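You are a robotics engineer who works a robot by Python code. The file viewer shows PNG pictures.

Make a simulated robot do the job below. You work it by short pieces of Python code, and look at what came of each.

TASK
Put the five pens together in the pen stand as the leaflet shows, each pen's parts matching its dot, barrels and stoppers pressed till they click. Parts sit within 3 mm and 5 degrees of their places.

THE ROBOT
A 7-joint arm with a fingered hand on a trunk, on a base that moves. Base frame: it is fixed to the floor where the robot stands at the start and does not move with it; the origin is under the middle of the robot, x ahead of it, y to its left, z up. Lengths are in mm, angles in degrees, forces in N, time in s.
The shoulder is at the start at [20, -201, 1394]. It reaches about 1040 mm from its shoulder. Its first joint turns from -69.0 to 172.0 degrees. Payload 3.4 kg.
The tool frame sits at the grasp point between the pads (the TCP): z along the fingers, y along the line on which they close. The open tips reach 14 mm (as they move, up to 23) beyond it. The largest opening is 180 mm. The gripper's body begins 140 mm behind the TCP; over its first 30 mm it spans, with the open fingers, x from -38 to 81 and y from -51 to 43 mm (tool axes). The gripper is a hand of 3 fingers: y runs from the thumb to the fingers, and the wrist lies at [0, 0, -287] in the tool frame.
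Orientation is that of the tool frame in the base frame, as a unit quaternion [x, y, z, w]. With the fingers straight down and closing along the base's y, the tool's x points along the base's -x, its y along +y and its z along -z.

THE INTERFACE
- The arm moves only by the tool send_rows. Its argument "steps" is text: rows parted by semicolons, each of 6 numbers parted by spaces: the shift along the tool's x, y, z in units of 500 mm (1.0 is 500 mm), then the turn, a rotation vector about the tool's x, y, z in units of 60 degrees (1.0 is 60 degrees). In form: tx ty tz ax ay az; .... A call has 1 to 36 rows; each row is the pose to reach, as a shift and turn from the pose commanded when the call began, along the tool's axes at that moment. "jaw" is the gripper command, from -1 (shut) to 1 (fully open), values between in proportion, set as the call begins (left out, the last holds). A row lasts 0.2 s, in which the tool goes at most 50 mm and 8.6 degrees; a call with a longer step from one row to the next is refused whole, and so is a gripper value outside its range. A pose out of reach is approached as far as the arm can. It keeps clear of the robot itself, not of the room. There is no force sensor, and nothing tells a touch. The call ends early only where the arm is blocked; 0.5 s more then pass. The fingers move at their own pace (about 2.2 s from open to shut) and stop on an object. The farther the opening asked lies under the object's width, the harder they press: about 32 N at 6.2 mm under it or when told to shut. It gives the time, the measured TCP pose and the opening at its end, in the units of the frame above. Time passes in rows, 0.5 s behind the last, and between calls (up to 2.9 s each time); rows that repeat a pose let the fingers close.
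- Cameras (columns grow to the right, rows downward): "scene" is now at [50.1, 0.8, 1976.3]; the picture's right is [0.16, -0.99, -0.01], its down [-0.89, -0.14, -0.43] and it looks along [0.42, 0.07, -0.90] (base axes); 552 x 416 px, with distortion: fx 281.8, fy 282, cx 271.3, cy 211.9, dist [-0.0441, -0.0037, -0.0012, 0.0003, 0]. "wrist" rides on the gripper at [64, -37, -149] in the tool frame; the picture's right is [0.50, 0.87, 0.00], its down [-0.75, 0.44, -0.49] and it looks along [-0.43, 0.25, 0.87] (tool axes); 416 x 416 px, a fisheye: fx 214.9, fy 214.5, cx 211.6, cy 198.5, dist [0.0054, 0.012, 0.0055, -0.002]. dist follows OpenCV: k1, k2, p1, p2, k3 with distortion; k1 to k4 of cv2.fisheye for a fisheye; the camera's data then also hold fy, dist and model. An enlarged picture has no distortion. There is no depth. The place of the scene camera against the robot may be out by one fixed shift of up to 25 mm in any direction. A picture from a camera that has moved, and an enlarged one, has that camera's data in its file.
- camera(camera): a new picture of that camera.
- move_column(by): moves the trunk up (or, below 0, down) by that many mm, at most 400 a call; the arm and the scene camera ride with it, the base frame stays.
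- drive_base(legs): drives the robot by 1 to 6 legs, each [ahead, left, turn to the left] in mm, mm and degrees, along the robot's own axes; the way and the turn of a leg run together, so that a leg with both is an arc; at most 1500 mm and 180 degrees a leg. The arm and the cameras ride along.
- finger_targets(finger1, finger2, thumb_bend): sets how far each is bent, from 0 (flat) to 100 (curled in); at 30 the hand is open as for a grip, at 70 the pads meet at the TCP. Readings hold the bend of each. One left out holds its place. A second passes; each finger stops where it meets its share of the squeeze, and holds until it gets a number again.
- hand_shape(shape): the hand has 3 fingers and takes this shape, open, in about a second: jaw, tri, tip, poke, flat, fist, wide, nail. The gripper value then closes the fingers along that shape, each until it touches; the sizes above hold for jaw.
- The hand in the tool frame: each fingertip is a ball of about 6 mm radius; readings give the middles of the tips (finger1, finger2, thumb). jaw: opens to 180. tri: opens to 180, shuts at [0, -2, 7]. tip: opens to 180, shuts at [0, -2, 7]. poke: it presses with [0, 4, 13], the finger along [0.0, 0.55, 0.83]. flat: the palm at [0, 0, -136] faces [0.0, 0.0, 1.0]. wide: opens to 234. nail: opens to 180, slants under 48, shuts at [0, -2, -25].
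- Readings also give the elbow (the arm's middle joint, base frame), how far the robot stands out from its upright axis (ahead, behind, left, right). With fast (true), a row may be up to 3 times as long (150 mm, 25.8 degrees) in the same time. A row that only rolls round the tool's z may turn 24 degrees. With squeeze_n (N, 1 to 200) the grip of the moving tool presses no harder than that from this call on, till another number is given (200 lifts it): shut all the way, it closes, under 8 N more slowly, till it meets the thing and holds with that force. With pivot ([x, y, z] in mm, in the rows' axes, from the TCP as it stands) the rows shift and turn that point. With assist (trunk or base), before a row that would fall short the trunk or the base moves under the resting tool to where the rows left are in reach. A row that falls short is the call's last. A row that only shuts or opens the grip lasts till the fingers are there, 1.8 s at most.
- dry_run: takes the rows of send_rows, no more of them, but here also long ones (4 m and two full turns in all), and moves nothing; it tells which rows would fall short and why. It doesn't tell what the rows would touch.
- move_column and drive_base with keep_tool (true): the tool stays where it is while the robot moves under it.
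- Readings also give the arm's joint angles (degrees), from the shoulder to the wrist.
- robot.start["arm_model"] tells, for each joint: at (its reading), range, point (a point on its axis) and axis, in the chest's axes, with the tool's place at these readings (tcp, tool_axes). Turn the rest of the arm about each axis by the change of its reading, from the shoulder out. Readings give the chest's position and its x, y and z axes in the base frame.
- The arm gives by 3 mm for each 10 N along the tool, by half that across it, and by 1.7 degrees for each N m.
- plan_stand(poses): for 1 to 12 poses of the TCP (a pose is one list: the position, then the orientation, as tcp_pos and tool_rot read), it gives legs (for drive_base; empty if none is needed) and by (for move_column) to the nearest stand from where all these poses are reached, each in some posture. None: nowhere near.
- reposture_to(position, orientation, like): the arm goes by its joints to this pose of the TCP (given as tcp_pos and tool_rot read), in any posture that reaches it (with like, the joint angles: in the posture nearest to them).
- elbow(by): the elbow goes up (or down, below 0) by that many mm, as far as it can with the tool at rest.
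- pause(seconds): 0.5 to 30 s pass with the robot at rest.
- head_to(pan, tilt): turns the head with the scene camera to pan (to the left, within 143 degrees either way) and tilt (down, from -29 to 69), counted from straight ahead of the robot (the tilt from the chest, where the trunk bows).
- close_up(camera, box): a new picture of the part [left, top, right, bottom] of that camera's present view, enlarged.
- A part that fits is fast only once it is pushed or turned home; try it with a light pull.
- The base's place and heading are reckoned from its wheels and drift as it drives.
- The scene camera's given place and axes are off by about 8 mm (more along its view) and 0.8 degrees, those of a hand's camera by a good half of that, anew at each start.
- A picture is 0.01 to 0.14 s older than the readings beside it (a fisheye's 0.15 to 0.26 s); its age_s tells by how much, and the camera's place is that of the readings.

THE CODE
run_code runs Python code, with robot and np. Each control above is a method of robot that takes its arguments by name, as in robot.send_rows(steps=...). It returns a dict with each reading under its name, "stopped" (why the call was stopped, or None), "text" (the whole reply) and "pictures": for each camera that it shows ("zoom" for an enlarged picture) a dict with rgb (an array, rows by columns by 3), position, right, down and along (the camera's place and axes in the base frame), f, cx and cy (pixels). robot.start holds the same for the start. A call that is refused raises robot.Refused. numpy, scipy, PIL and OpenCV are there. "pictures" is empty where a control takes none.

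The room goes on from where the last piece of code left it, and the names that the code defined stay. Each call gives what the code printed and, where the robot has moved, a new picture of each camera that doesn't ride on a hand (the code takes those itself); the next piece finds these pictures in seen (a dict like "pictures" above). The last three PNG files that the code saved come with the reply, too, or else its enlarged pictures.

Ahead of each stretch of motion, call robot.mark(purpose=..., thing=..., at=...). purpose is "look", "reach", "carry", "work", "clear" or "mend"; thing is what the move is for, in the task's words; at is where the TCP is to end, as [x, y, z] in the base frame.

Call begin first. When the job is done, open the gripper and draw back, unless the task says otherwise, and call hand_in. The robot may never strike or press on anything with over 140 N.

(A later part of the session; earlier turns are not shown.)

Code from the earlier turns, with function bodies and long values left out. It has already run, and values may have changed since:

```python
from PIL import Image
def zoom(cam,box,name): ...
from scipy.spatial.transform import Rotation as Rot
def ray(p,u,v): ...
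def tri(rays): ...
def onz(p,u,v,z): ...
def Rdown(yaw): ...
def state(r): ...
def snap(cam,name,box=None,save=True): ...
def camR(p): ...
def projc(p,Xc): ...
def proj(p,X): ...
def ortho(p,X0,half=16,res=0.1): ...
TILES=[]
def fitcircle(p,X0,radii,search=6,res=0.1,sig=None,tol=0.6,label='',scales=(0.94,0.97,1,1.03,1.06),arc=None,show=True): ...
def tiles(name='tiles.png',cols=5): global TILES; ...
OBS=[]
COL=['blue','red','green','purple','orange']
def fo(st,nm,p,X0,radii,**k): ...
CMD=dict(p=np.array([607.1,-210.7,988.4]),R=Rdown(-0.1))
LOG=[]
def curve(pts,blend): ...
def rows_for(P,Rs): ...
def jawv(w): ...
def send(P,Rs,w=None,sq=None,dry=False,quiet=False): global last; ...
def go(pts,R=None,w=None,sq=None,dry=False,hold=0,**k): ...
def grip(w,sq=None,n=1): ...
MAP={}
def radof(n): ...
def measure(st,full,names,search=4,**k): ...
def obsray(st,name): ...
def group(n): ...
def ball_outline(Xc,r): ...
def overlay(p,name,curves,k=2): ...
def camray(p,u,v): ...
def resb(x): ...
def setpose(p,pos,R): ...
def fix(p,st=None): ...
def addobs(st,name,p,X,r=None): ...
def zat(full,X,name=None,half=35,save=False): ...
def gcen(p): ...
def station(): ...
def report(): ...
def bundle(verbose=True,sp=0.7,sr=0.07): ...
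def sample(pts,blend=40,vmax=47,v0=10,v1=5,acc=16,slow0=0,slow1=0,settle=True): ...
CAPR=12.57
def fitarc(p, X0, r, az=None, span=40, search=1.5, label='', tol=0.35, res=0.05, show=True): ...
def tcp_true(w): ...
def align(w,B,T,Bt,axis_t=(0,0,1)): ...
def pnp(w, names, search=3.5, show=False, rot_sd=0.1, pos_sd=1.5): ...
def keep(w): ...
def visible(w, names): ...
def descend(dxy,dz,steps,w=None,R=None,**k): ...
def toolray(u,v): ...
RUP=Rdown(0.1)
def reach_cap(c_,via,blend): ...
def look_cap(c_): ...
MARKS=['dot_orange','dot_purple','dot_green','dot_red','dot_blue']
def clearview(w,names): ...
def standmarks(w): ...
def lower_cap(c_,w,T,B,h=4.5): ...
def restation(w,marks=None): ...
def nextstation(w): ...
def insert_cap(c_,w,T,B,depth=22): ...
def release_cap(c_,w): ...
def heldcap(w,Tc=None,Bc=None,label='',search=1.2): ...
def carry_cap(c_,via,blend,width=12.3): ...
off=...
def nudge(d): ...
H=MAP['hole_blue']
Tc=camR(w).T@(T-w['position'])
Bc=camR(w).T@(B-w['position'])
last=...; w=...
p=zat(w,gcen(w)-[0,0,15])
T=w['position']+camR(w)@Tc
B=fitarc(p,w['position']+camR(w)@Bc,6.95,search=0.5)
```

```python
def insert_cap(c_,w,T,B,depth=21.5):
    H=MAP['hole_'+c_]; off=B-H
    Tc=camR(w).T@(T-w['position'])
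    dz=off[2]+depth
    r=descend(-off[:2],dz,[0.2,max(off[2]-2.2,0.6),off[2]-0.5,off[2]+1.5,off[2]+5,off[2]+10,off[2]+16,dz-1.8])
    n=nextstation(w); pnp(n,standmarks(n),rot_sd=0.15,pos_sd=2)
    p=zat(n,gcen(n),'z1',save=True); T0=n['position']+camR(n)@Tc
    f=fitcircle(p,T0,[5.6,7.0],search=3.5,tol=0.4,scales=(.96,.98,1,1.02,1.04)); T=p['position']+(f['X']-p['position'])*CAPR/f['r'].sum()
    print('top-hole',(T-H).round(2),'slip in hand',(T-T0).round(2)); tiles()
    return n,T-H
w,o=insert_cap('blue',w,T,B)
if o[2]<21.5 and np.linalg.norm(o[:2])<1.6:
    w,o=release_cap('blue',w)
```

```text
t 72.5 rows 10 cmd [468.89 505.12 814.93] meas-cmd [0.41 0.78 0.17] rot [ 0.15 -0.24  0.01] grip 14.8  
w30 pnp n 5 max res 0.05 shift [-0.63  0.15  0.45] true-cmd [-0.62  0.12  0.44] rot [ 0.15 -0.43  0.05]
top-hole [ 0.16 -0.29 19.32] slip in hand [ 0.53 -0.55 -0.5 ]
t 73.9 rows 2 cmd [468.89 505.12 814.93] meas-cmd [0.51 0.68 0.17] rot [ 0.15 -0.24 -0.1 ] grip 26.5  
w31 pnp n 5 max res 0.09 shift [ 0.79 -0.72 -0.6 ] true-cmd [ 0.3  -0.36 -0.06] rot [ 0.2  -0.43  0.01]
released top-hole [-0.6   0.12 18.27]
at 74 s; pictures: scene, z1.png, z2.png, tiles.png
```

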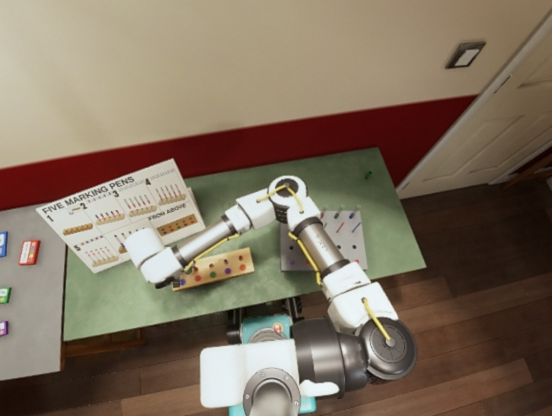

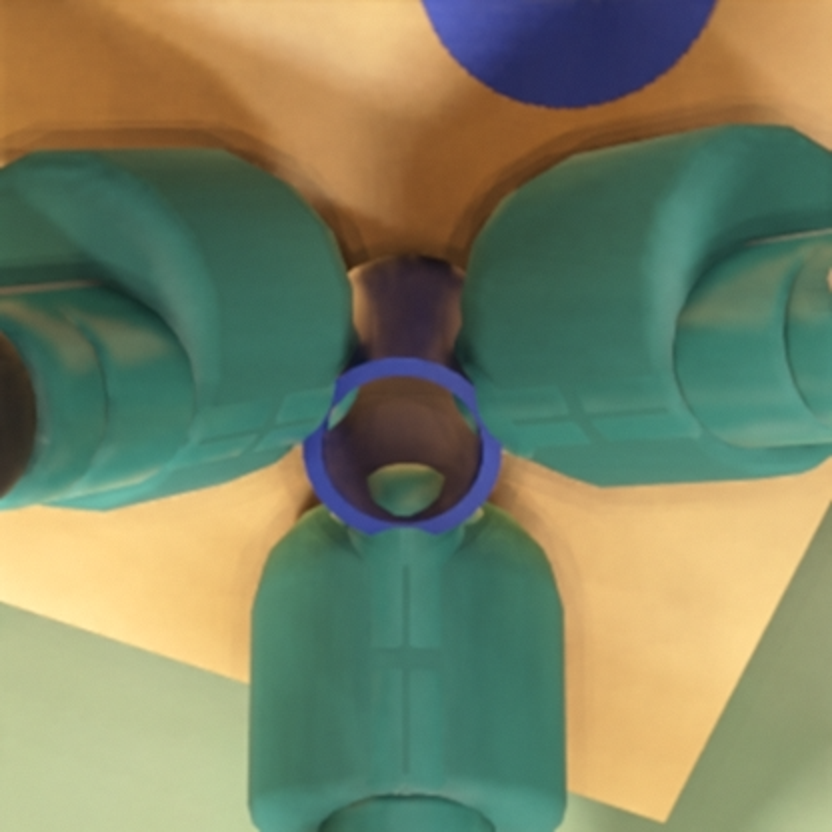

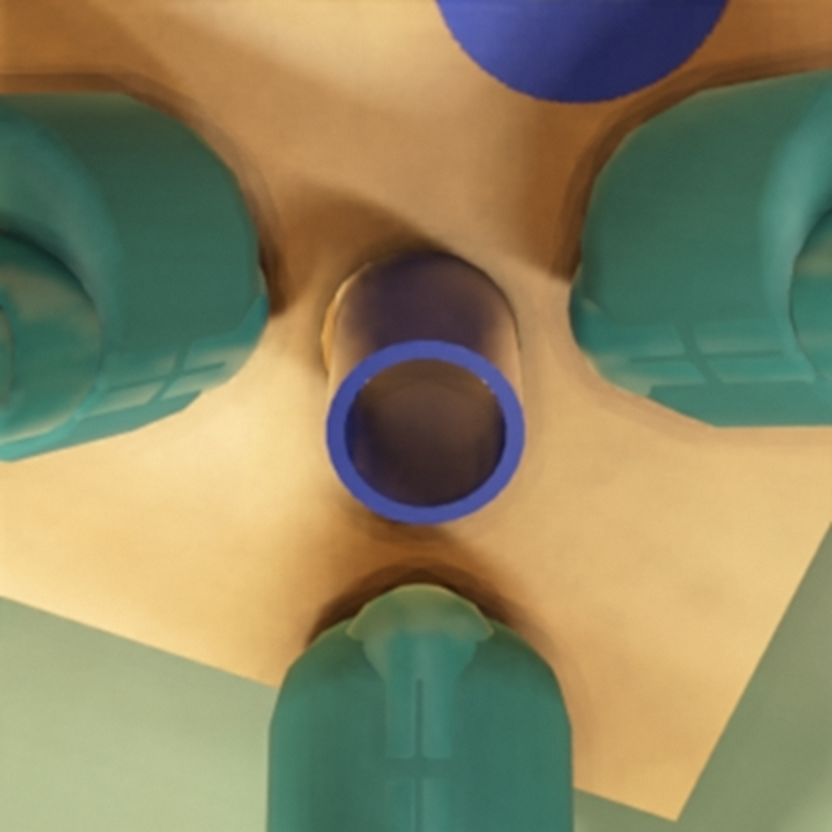

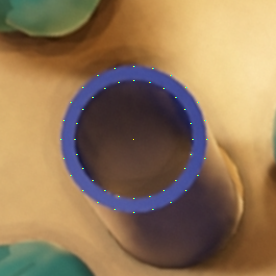

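```python
def reach_cap(c_,via,blend,bias=(0.5,0.7,0)):
    C=MAP['cap_'+c_]; tgt=C+[0,0,7.3-5.8]+np.array(bias)
    robot.mark(purpose='reach',thing=c_+' cap',at=list(tgt))
    p0=CMD['p']
    P,u=sample([p0,p0+[0,0,75]]+via+[tgt+[0,0,85],tgt],blend=blend,v0=8,v1=4,slow0=10,slow1=10,acc=13)
    dv=(RUP*CMD['R'].inv()).as_rotvec(); Rs=[Rot.from_rotvec(dv*np.clip((x-0.05)/0.5,0,1))*CMD['R'] for x in u]
    send(P,Rs)
    return look_cap(c_)
w,off=reach_cap('green',[(610,320,890),(765,90,890)],[45,100,100,50])
```

```text
t 80.6 rows 28 cmd [ 790.4  -226.15  806.38] meas-cmd [-1.    1.35  0.42] rot [ 0.34  0.   -0.1 ] grip 26.1  
top-g by size [0.31 0.02 6.51] by height [0.56 0.15 5.92] read-cmd [ 0.58 -0.73 -0.12] 238 0.023891480904535457
at 81 s; pictures: scene, z1.png, tiles.png
```

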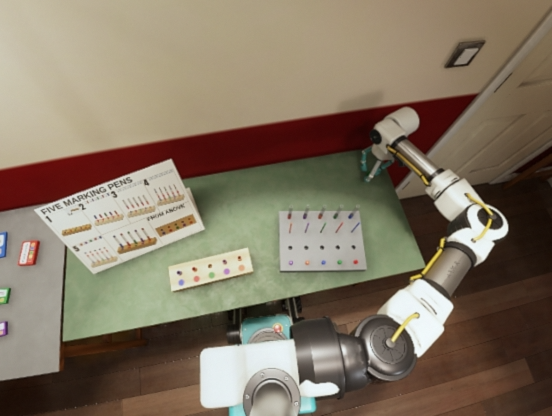

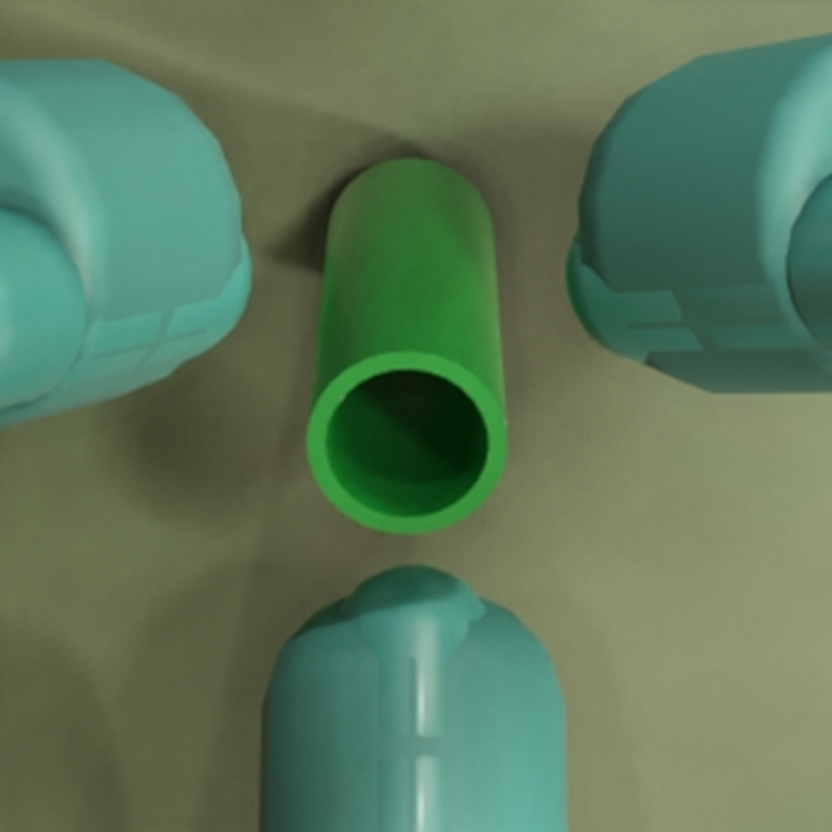

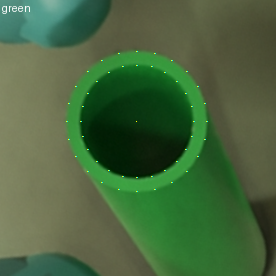

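```python
STANDOFF=np.array([-0.3,-0.2,0.])
def settle(t=0.6):
    global last
    last=robot.pause(seconds=t)
def cmdstation(e=(0,0,0)):
    n=station(); setpose(n,n['position']+(CMD['p']+np.array(e)-tcp_true(n)),camR(n)); return n
def carry_cap(c_,via,blend,width=12.3):
    H=MAP['hole_'+c_]
    robot.mark(purpose='reach',thing=c_+' cap',at=list(CMD['p']))
    r=grip(width,n=2); print(r['fingertips'])
    w=station(); T,B,p=heldcap(w,label='gripped')
    Tc=camR(w).T@(T-w['position']);Bc=camR(w).T@(B-w['position'])
    robot.mark(purpose='carry',thing=c_+' cap',at=list(H+[0,0,17]))
    p0=CMD['p']; tgt=H+[0,0,11]+(tcp_true(w)-B)-STANDOFF
    r=go([p0+[0,0,via[0][2]-p0[2]]]+via+[tgt+[0,0,55],tgt],blend=blend,v0=8,v1=4,slow0=5,slow1=8,acc=13); print(r['fingertips'])
    settle(0.5)
    w=cmdstation(); pnp(w,standmarks(w),rot_sd=0.15,pos_sd=2,search=4); T,B,p=heldcap(w,Tc,Bc,label='hover'); print('low-hole',(B-H).round(2))
    Image.fromarray(p['rgb']).resize((832,832),Image.BICUBIC).save('z1.png'); tiles()
    return w,T,B
w,T,B=carry_cap('green',[(765,90,890),(640,300,890)],[45,100,100,40])
```

```text
t 82.1 rows 2 cmd [ 790.4  -226.15  806.38] meas-cmd [-1.    1.45  0.42] rot [0.34 0.   0.01] grip 14.3  
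[[9.5, 6.3, 6.6], [-9.4, 4.7, 6.1], [-0.4, -10.2, 6.6]]
top-g [-0.27  0.92  7.  ] low-top [  0.41  -1.68 -40.8 ] low-g [  0.14  -0.76 -33.8 ]
t 88.0 rows 25 cmd [483.8  402.36 846.7 ] meas-cmd [0.7  1.54 1.5 ] rot [0.34 0.   0.01] grip 14.1  
[[10.2, 5.1, 6.1], [-9.4, 4.7, 6.1], [-0.9, -10.7, 5.8]]
w34 pnp n 4 max res 0.02 shift [-0.37 -0.11 -0.39] true-cmd [-0.34 -0.21 -0.4 ] rot [ 0.05  0.   -0.03]
top-g [0.03 0.42 6.59] low-top [ -0.15  -1.07 -40.8 ] low-g [ -0.12  -0.66 -34.21]
low-hole [-0.31  0.08 10.19]
at 89 s; pictures: scene, z1.png, tiles.png
```

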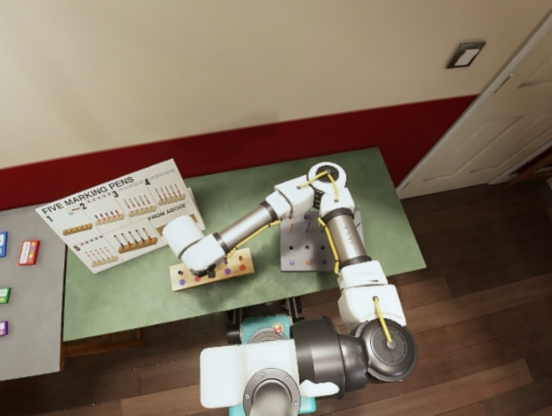

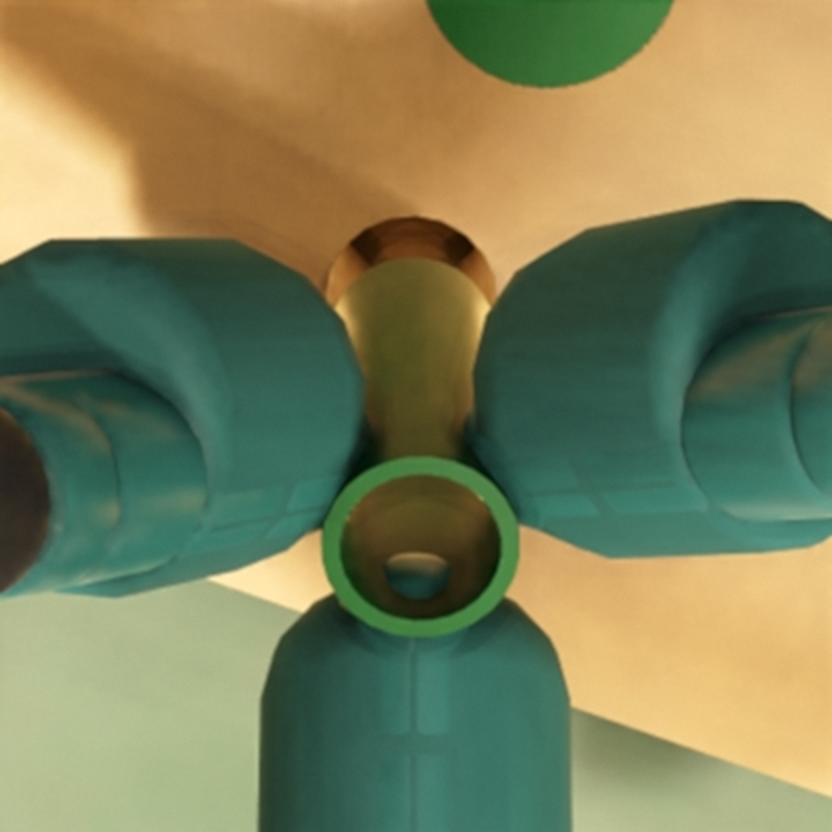

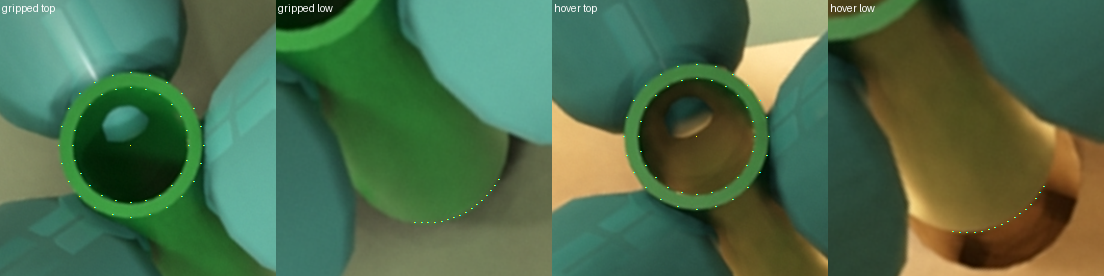

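```python
def guided(w,B,T,Bt,heights,nalign,axis_t=(0,0,1),wd=None,sq=None):
    # heights: of the part's lower end over Bt, row by row; the line-up is done after nalign rows
    a=(T-B)/np.linalg.norm(T-B); at=np.array(axis_t,float)/np.linalg.norm(axis_t); ax=np.cross(a,at); rv=ax/max(np.linalg.norm(ax),1e-9)*np.arcsin(np.linalg.norm(ax))
    pt=tcp_true(w); e=pt-CMD['p']; P=[];Rs=[]
    for i,h in enumerate(heights):
        u=min(1,(i+1)/nalign); u=u*u*(3-2*u); Rc=Rot.from_rotvec(rv*u)
        goal=Bt+at*h; b=np.r_[B[:2]*(1-u)+goal[:2]*u,goal[2]]
        P.append(Rc.apply(pt-B)+b-e); Rs.append(Rc*CMD['R'])
    return send(P,Rs,w=wd,sq=sq)
H=MAP['hole_green']; Tc=camR(w).T@(T-w['position'])
guided(w,B,T,H,[8.5,6,3.8,2,0,-3,-8,-14,-19,-21.3,-21.5],3)
n=nextstation(w); pnp(n,standmarks(n),rot_sd=0.15,pos_sd=2)
p=zat(n,gcen(n),'z1',save=True); T0=n['position']+camR(n)@Tc
f=fitcircle(p,T0,[5.6,7.0],search=3.5,tol=0.4,scales=(.96,.98,1,1.02,1.04)); T=p['position']+(f['X']-p['position'])*CAPR/f['r'].sum()
o=T-H; print('top-hole',o.round(2),'slip in hand',(T-T0).round(2)); w=n
if o[2]<21.5 and np.linalg.norm(o[:2])<1.6:
    w,o=release_cap('green',w)
```

```text
t 91.0 rows 11 cmd [483.96 401.19 815.02] meas-cmd [0.14 1.01 0.68] rot [0.1  0.1  0.02] grip 13.9  
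w35 pnp n 3 max res 0.01 shift [-0.12  0.19  1.32] true-cmd [-0.45 -0.06  0.91] rot [0.04 0.19 0.05]
top-hole [-0.27 -0.3  21.48] slip in hand [-0.15 -0.45  0.86]
t 92.5 rows 2 cmd [483.96 401.19 815.02] meas-cmd [0.14 1.01 0.68] rot [ 0.1  0.1 -0.1] grip 27.2  
w36 pnp n 3 max res 0.01 shift [ 0.11  0.08 -0.18] true-cmd [-0.32 -0.04  0.72] rot [0.05 0.18 0.02]
released top-hole [ 0.12 -0.18 18.28]
at 93 s; pictures: scene, z1.png, z2.png, tiles.png
```

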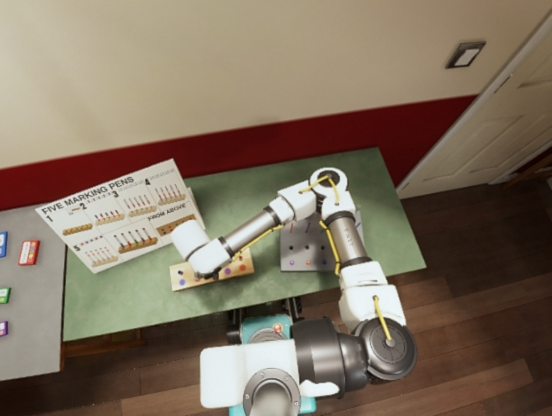

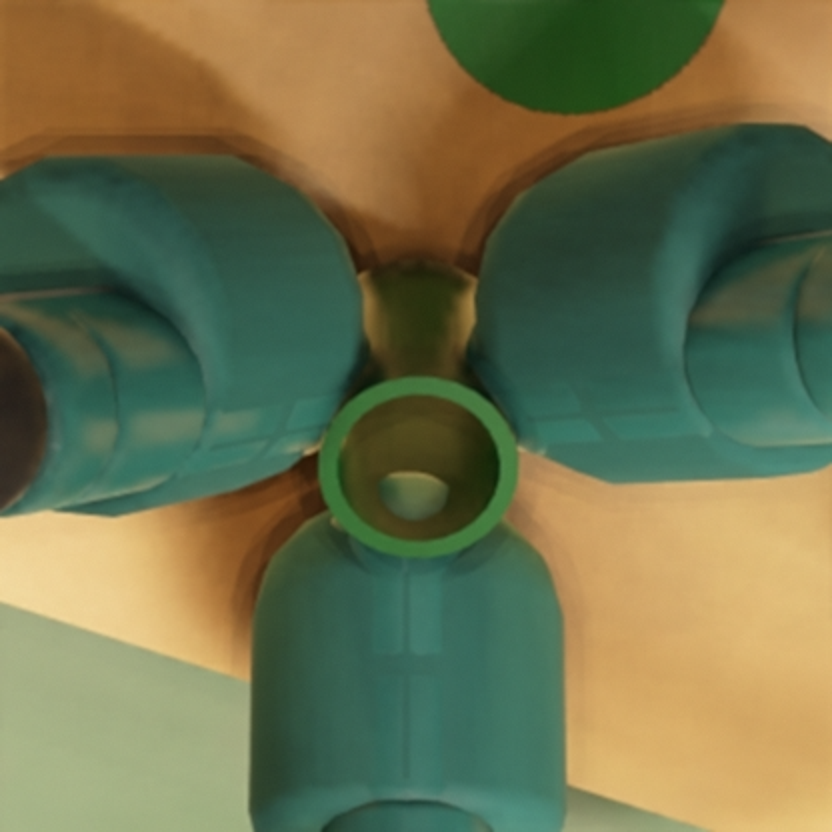

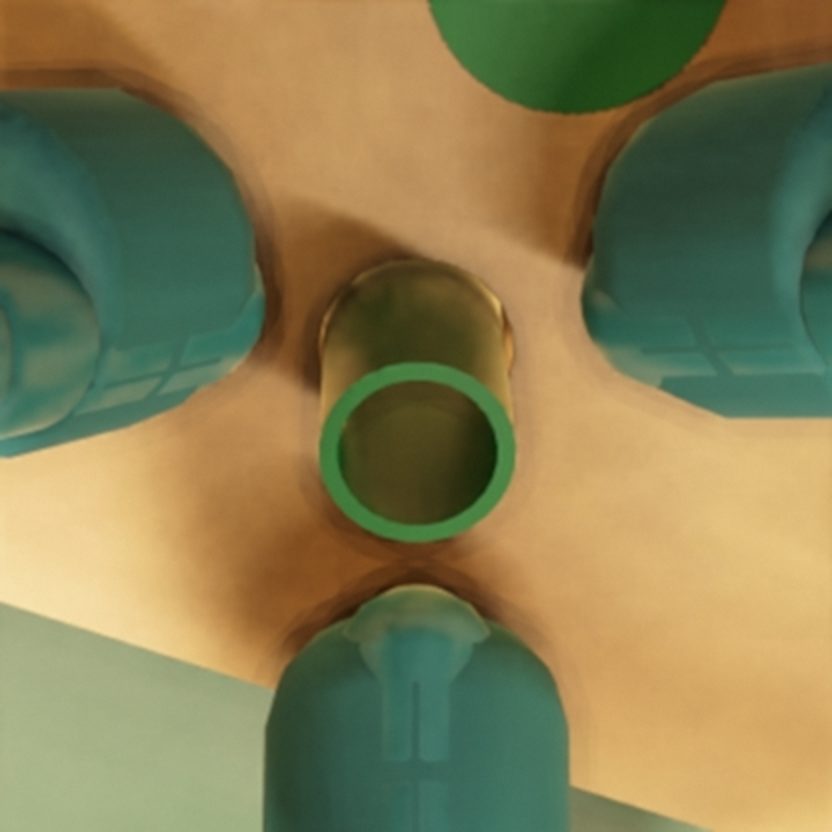

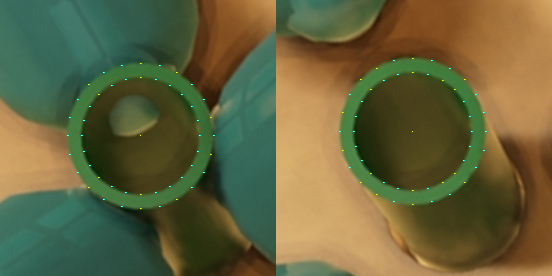

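```python
a1=snap('scene','a1',[105,165,185,225])
a2=snap('scene','a2',[75,215,167,280])
Image.fromarray(w['rgb']).resize((832,832),Image.BICUBIC).save('w.png')
```

```text
at 93 s; pictures: a1.png, a2.png, w.png
```

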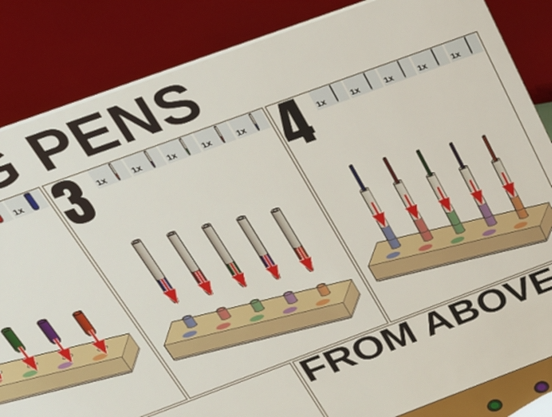

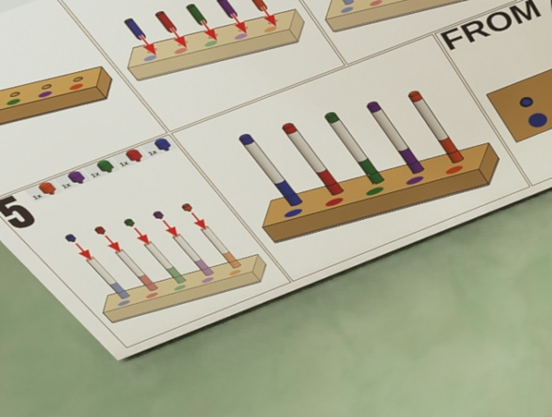

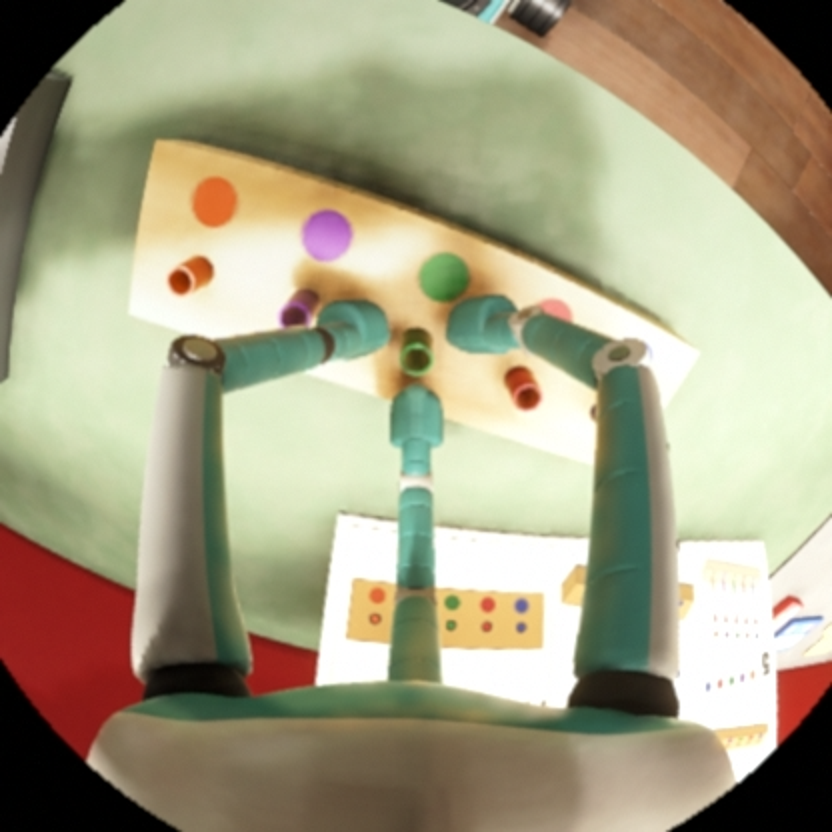

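```python
robot.mark(purpose='clear',thing='green cap',at=list(CMD['p']+[0,0,190]))
r=robot.move_column(by=190); last=r; print(r['text'])
CMD['p']=CMD['p']+[0,0,190]
print(np.array(r['tcp_pos'])-CMD['p'],(Rot.from_quat(r['tool_rot'])*CMD['R'].inv()).as_rotvec(degrees=True))
w=station(); Image.fromarray(w['rgb']).resize((832,832),Image.BICUBIC).save('w.png')
```

```text
t: 95.2
tcp_pos: [484.7, 400.1, 1004.5]
tool_rot: [-0.001, 1.0, 0.014, 0.003]
grip_width: 26.8
shape: jaw
bend: [64.0, 64.0, 64.0]
fingertips: [[18.0, 9.9, 7.3], [-18.0, 9.8, 7.9], [-0.2, -19.6, 6.7]]
joint angles: [71.9, 4.3, -94.1, 121.3, 70.5, -93.7, 26.8]
elbow: [554.8, 35.4, 1270.7]
trunk travel left (down, up): [-500.0, 43.0]
robot x, y, heading: [171.1, 235.4, -0.1]
stands out: [471.0, 267.0, 255.0, 273.0]
chest position: [170.6, 230.8, 1393.3]
chest axes: [[1.0, -0.0001, -0.0036], [0.0001, 1.0, 0.0014], [0.0036, -0.0014, 1.0]]
head pan, tilt: [-5.0, 67.1]
[ 0.739 -1.086 -0.516] [ 0.095 -0.134  0.013]
at 95 s; pictures: scene, w.png
```

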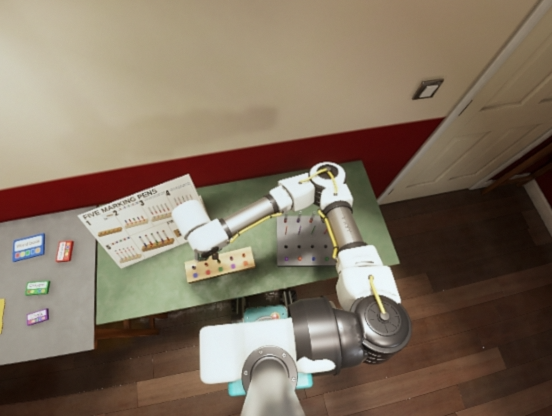

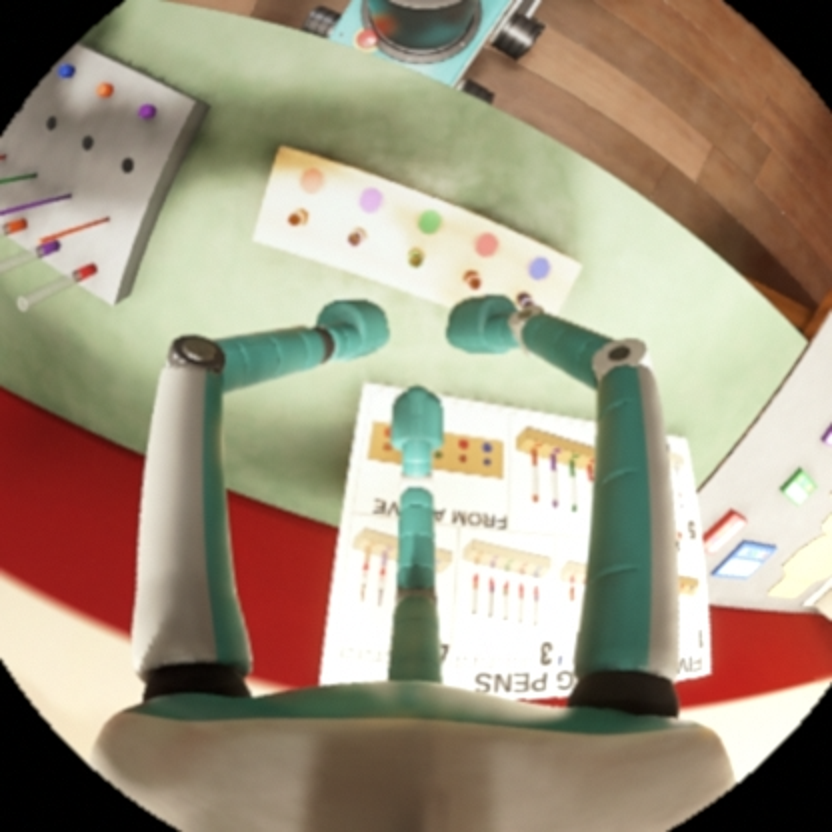

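```python
settle(0.5)
w=cmdstation(); pnp(w,MARKS+['th4','th3','th2'],rot_sd=0.2,pos_sd=2,search=5,show=True); keep(w)
for n in ['bar_red','ref_orange','stop_purple','stop_orange']:
    pz=zat(w,MAP[n]); fo(w['st'],n,pz,MAP[n],radof(n),search=2.5,tol=0.4)
for c_ in COL[1:]:
    X=MAP['hole_'+c_]+[0,0,18.3]; f=fitcircle(zat(w,X),X,[5.6,7.0],search=2,tol=0.4,label=c_); print(c_,f['X']-X,f['r'])
tiles(); bundle()
fix(w,w['st']); print(tcp_true(w)-CMD['p'])
zat(w,np.array([690,520,880.]),'a1',half=45,save=True);
```

```text
weak th3 120 0.076
w38 pnp n 7 max res 0.08 shift [ 0.24 -1.04 -0.16] true-cmd [ 0.1  -1.   -0.21] rot [ 0.07 -0.22  0.02]
w38 bar_red [635.688 108.632 897.268] [3.632 6.623] 0.076 214
w38 ref_orange [578.726 115.557 890.704] [2.395] 0.05 106
w38 stop_purple [467.796 123.546 803.948] [5.257] 0.081 90
w38 stop_orange [463.222  68.394 803.948] [4.626] 0.022 40
red [-0.313  0.243  0.   ] [5.574 6.984]
green [ 0.181 -0.146  0.   ] [5.582 6.953]
purple [ 0.335 -0.502  0.   ] [5.496 7.015]
orange [ 0.196 -0.497  0.   ] [5.476 6.979]
wrist rot [ 0.019  0.219 -0.177] [0.06  0.053 0.047] scene [ -0.502   2.114 -22.955  -0.448   0.944   0.222]
{'bar': (897.17, 0.4), 'cap': (804.77, 0.46), 'ref': (890.32, 0.47), 'stand': (794.76, 0.48), 'stop': (803.74, 0.41), 'th': (792.1, 0.41)}
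w38 [ 0.125 -0.617 -0.102  0.002  0.041  0.028]
rms 0.63 []
[ 0.064 -0.805 -0.365]
at 96 s; pictures: scene, tiles.png, a1.png
```

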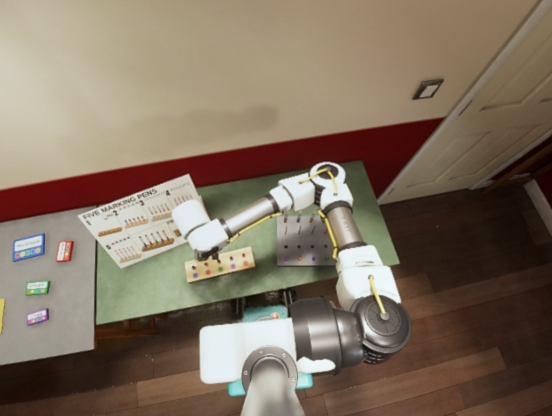

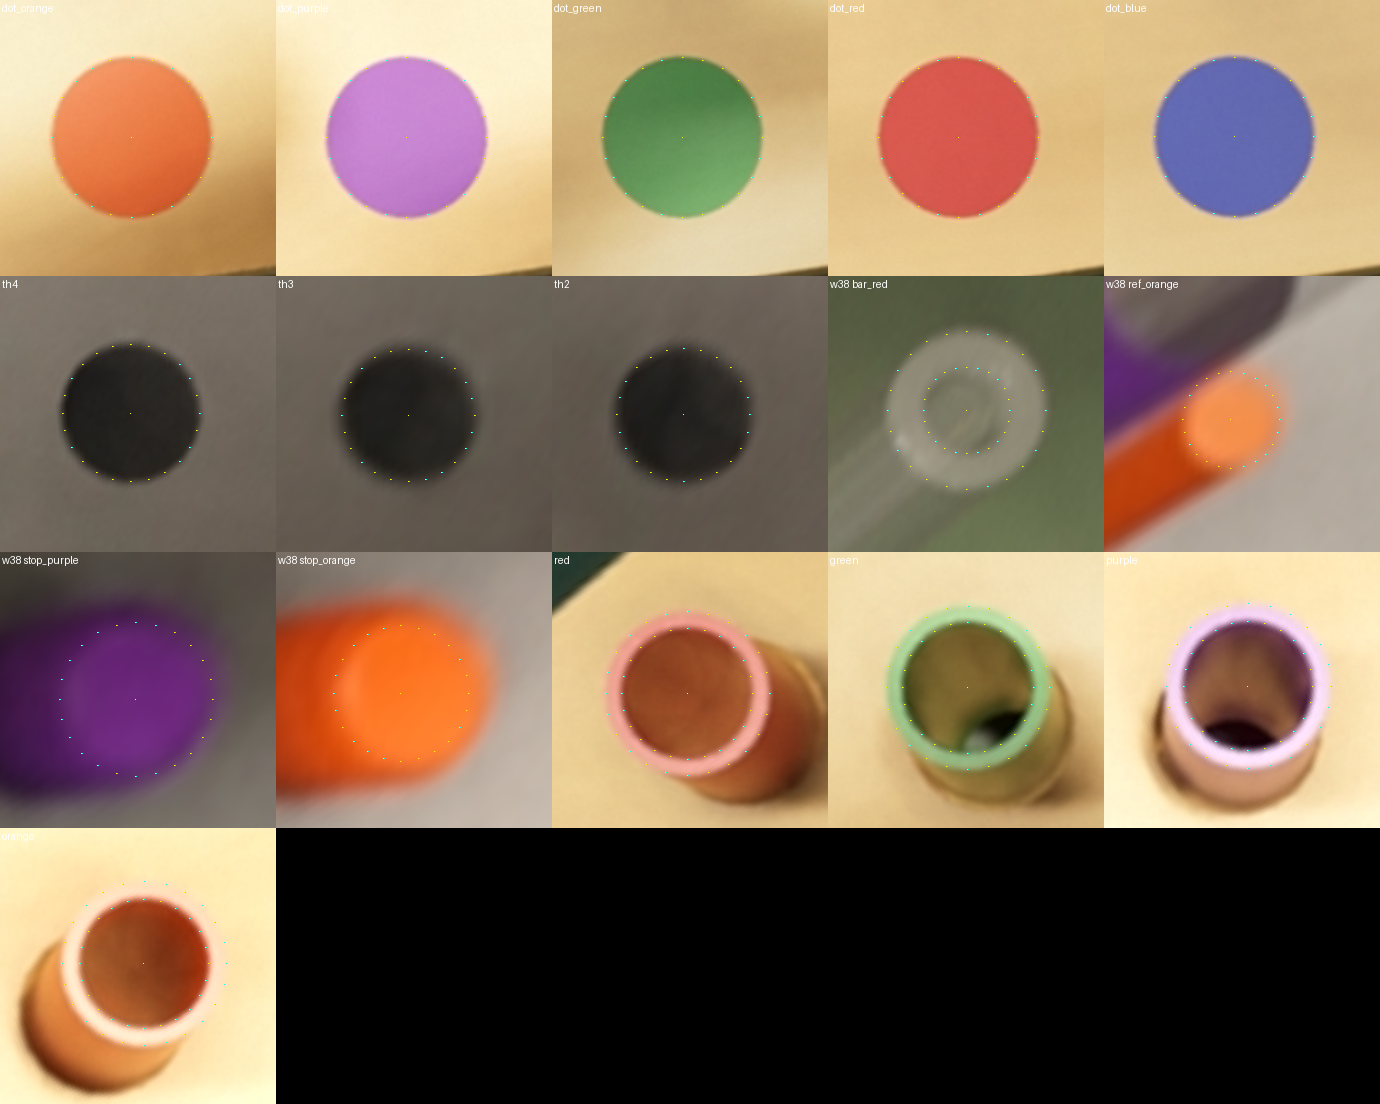

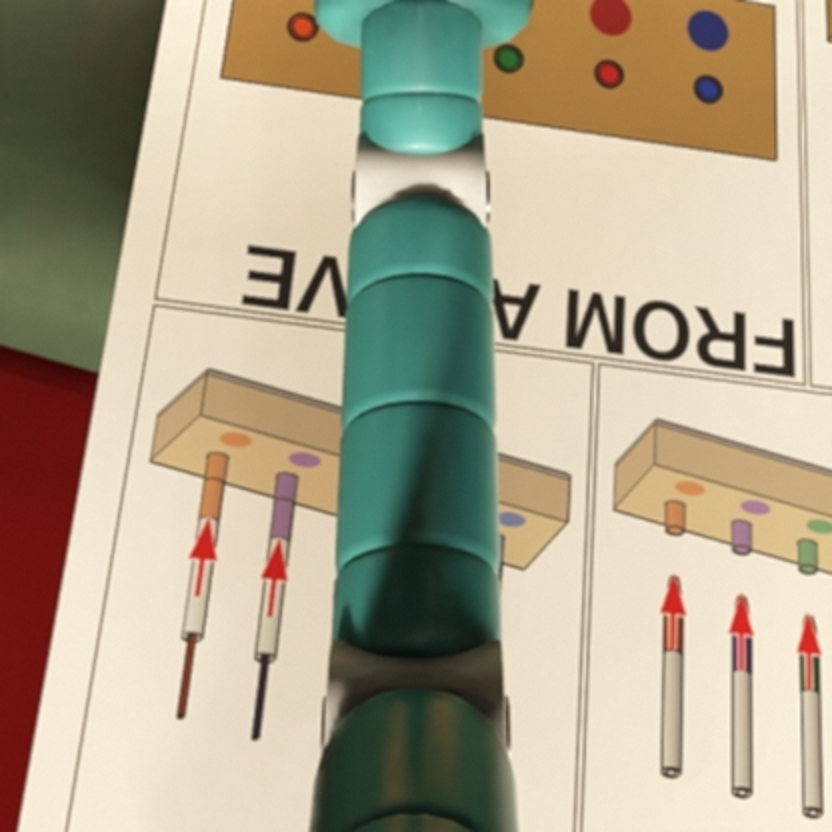

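```python
CMD['p']=tcp_true(w).copy()
CMD['R']=Rot.from_rotvec([-0.02,-0.1,0],degrees=True)*CMD['R']
RUP=Rdown(-28)
TH=['th%d'%i for i in range(5)]
def inview(w,names,vmax=156):
    out=[]
    for n in names:
        u,v=proj(w,MAP[n])[0]
        if np.hypot(u-211,v-198)>195 or v<12: continue
        if v<vmax or (u>335 and v<300) or (u<82 and v<300): out.append(n)
    return out
def travel(pts,blend,R=None,w=None,dry=False,**k):
    kw=dict(v0=8,v1=4,slow0=8,slow1=10,acc=13); kw.update(k)
    P,u=sample([CMD['p']]+list(pts),blend=blend,**kw); R=CMD['R'] if R is None else R
    dv=(R*CMD['R'].inv()).as_rotvec(); sm=lambda x:x*x*(3-2*x)
    Rs=[Rot.from_rotvec(dv*sm(np.clip((x-0.06)/0.72,0,1)))*CMD['R'] for x in u]
    return send(P,Rs,w=w,dry=dry)
def look_bar(c_):
    w=cmdstation(); pnp(w,inview(w,TH),rot_sd=0.15,pos_sd=2,search=4)
    C=MAP['bar_'+c_]; p=zat(w,C-[0,0,15],'z1',save=True)
    f=fitcircle(p,C,[3.55,6.4],search=3,tol=0.4,scales=(.98,1,1.02),label=c_)
    print('top-g',(f['X']-gcen(w)).round(2),'top-map',(f['X']-C).round(2),f['r'],f['n'],f['rms']); tiles()
    return w,f['X']-gcen(w)
C=MAP['bar_red']; tgt=C+[0,0,7.3-13]
robot.mark(purpose='reach',thing='red barrel',at=list(tgt))
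travel([tgt+[0,0,75],tgt],[55],R=RUP,w=25)
w,off=look_bar('red'); print(last['joint angles'])
Image.fromarray(w['rgb']).resize((832,832),Image.BICUBIC).save('w.png')
```

```text
t 99.5 rows 16 cmd [635.54 108.92 891.47] meas-cmd [0.86 0.08 0.93] rot [-0.03  0.36 -0.13] grip 24.3  
w39 pnp n 4 max res 0.1 shift [-1.19  0.19 -0.59] true-cmd [-1.27  0.1  -0.62] rot [-0.07  0.33 -0.01]
top-g [ 1.34  0.1  13.62] top-map [0.03 0.2  0.  ] [3.493 6.561] 235 0.02724091037486929
[63.9, 42.1, -93.6, 115.9, 63.0, -80.2, 14.9]
at 100 s; pictures: scene, z1.png, tiles.png, w.png
```

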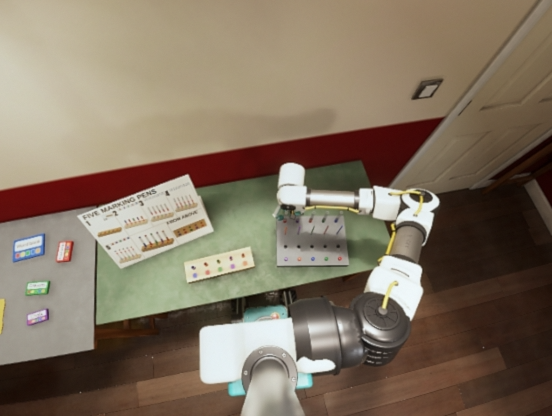

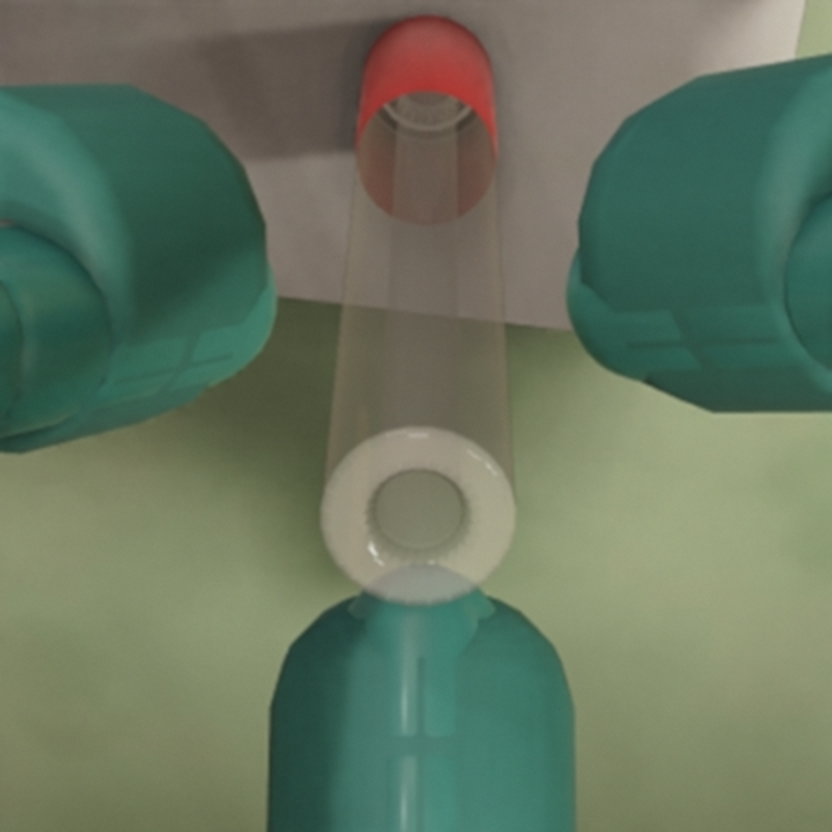

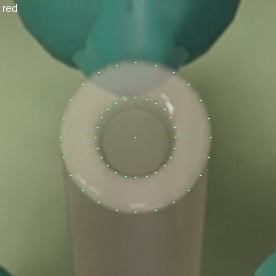

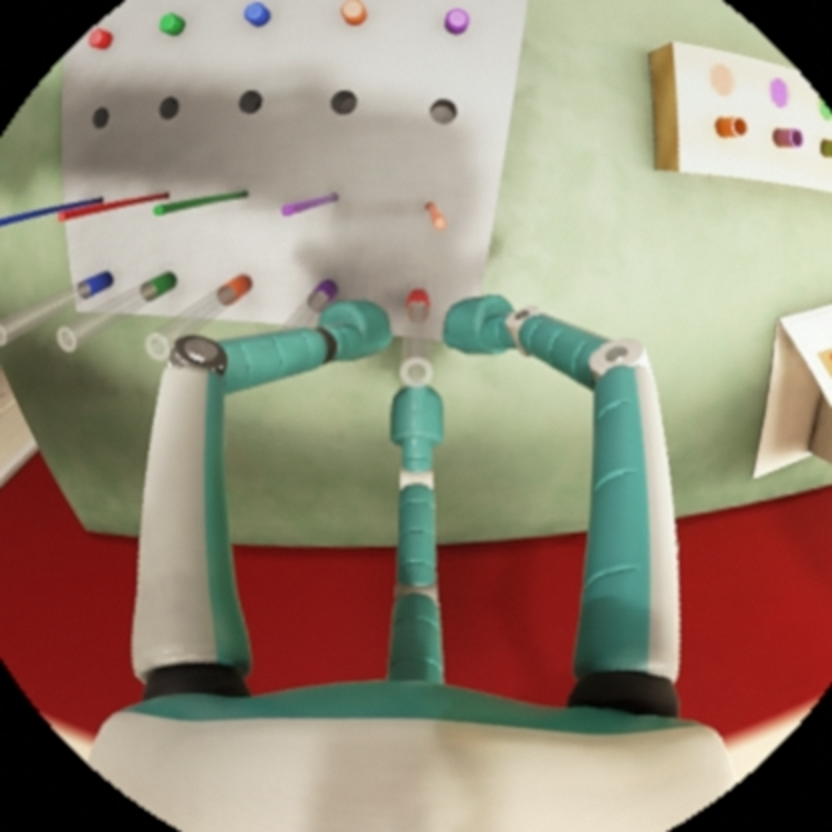

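```python
C=MAP['bar_red']; p=zat(w,C-[0,0,90])
for z in (812,815,818):
    X=np.r_[C[:2],z]; f=fitcircle(p,X,[6.5],search=2,tol=0.35,label='sl %d'%z); print(z,f['X']-X,f['r'])
for z in (791,794):
    X=np.r_[C[:2],z]; f=fitcircle(p,X,[6.5],search=2,tol=0.35,arc=(110,250),label='lo %d'%z); print(z,f['X']-X,f['r'])
tiles()
keep(w); addobs(w['st'],'bar_red',w,gcen(w)+off)
for n in ['ref_orange','ref_purple','ref_green','bar_green','bar_blue','stop_purple','stop_orange','stop_blue','stop_green']:
    fo(w['st'],n,zat(w,MAP[n]),MAP[n],radof(n),search=2,tol=0.4)
tiles('t2.png'); bundle()
```

```text
812 [ 1.96 -0.01  0.  ] [6.3]
815 [1.573 0.024 0.   ] [6.692]
818 [0.609 0.016 0.   ] [6.605]
791 [ 0.879 -0.005  0.   ] [6.853]
794 [ 0.011 -0.01   0.   ] [6.773]
w39 ref_orange [579.051 115.556 890.317] [2.119] 0.05 120
w39 ref_purple [573.983  59.487 890.317] [2.185] 0.046 117
w39 ref_green [569.041   3.656 890.317] [2.282] 0.027 110
w39 bar_green [620.941 -58.633 897.168] [3.567 6.635] 0.052 224
w39 bar_blue [ 616.054 -114.655  897.168] [3.579 6.733] 0.051 207
w39 stop_purple [468.526 123.601 803.743] [4.527] 0.049 120
w39 stop_orange [463.611  67.749 803.743] [4.647] 0.078 117
w39 stop_blue [457.887  11.302 803.743] [4.672] 0.074 68
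w39 stop_green [454.114 -43.83  803.743] [4.813] 0.055 50
wrist rot [ 0.025  0.227 -0.161] [0.056 0.049 0.046] scene [ -0.047   1.982 -22.836  -0.47    0.944   0.23 ]
{'bar': (897.13, 0.36), 'cap': (804.74, 0.43), 'ref': (890.37, 0.41), 'stand': (794.74, 0.48), 'stop': (803.74, 0.37), 'th': (792.14, 0.37)}
w39 [-1.842  0.923 -0.022  0.032  0.003 -0.026]
rms 0.72 [('w39', 'stop_blue', 3.3)]
at 100 s; pictures: tiles.png, t2.png
```

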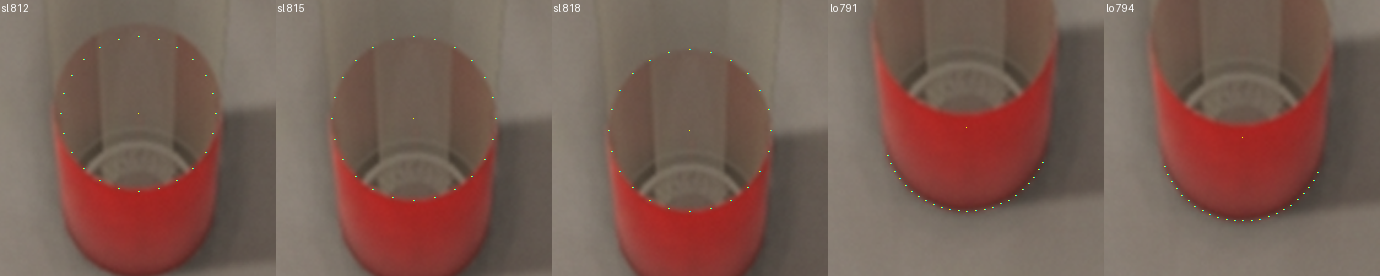

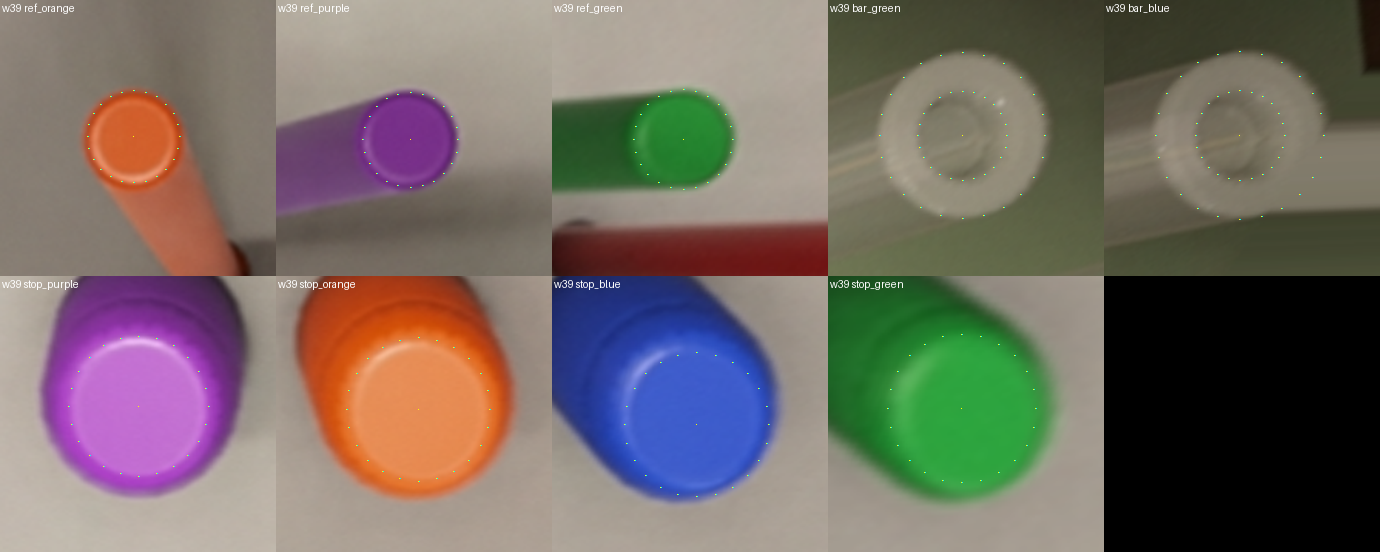

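```python
OBS[:]=[o for o in OBS if not(o['st']=='w39' and o['name'] in('stop_blue','stop_green'))]
LS,LB=77.2,103.8
def heldbar(w,prev=None,label='',search=3,topdepth=None):
    g=gcen(w)
    if prev is None: T0=g+[0,0,14]; S0=g-[0,0,LS-14]
    else: T0,S0=[w['position']+camR(w)@x for x in prev]
    p=zat(w,(T0+S0*2)/3)
    f=fitcircle(p,T0,[3.5,6.56],search=3.5,tol=0.4,label=label+' top',scales=(.96,.98,1,1.02,1.04))
    Ts=p['position']+(f['X']-p['position'])*BARR/f['r'][1]
    if topdepth is None: T=Ts
    else: T=p['position']+(f['X']-p['position'])*(g[2]+topdepth-p['position'][2])/(f['X'][2]-p['position'][2])
    S0=p['position']+(S0-p['position'])*(T[2]-LS-p['position'][2])/(S0[2]-p['position'][2])
    S=fitarc(p,S0,6.55,span=60,search=search,label=label+' sleeve')
    ax=(T-S)/np.linalg.norm(T-S)
    B=fitarc(p,T-ax*LB,6.55,span=50,search=0.8,label=label+' shoulder')
    print(label,'top-g',(T-g).round(2),'by size',(Ts-g).round(2),'sleeve-top',(S-T).round(2),'shoulder-top',(B-T).round(2),'lin',(B-(T-ax*LB)).round(2))
    return T,S,B,p
BARR=6.561
def incam(w,*Xs): return [camR(w).T@(X-w['position']) for X in Xs]
robot.mark(purpose='reach',thing='red barrel',at=list(CMD['p']+[off[0],off[1],0]))
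nudge([off[0]-0.2,off[1],0])
r=grip(10,n=2); print(r['fingertips'])
w=nextstation(w); pnp(w,inview(w,TH),rot_sd=0.15,pos_sd=2,search=4)
T,S,B,p=heldbar(w,label='gripped'); print(T-MAP['bar_red'],B-MAP['bar_red'])
Image.fromarray(p['rgb']).resize((832,832),Image.BICUBIC).save('z1.png'); tiles()
```

```text
t 99.9 rows 1 cmd [636.68 109.02 891.47] meas-cmd [-0.38  0.08  0.83] rot [-0.03  0.36 -0.13] grip 24.3  
t 101.8 rows 2 cmd [636.68 109.02 891.47] meas-cmd [-0.18  0.18  0.73] rot [-0.03  0.36 -0.13] grip 12.8  
[[9.3, 4.8, 7.1], [-7.8, 5.0, 6.4], [-0.1, -10.2, 6.2]]
w40 pnp n 4 max res 0.04 shift [-0.34 -0.07 -0.08] true-cmd [-1.62  0.11 -0.71] rot [ 0.03  0.29 -0.01]
gripped top-g [-0.94  0.01 15.99] by size [-0.94  0.01 15.99] sleeve-top [  0.61  -0.48 -77.2 ] shoulder-top [   0.7    -0.6  -103.79] lin [-0.12  0.04  0.  ]
[-1.655  0.353  2.319] [  -0.954   -0.25  -101.475]
at 102 s; pictures: scene, z1.png, tiles.png
```

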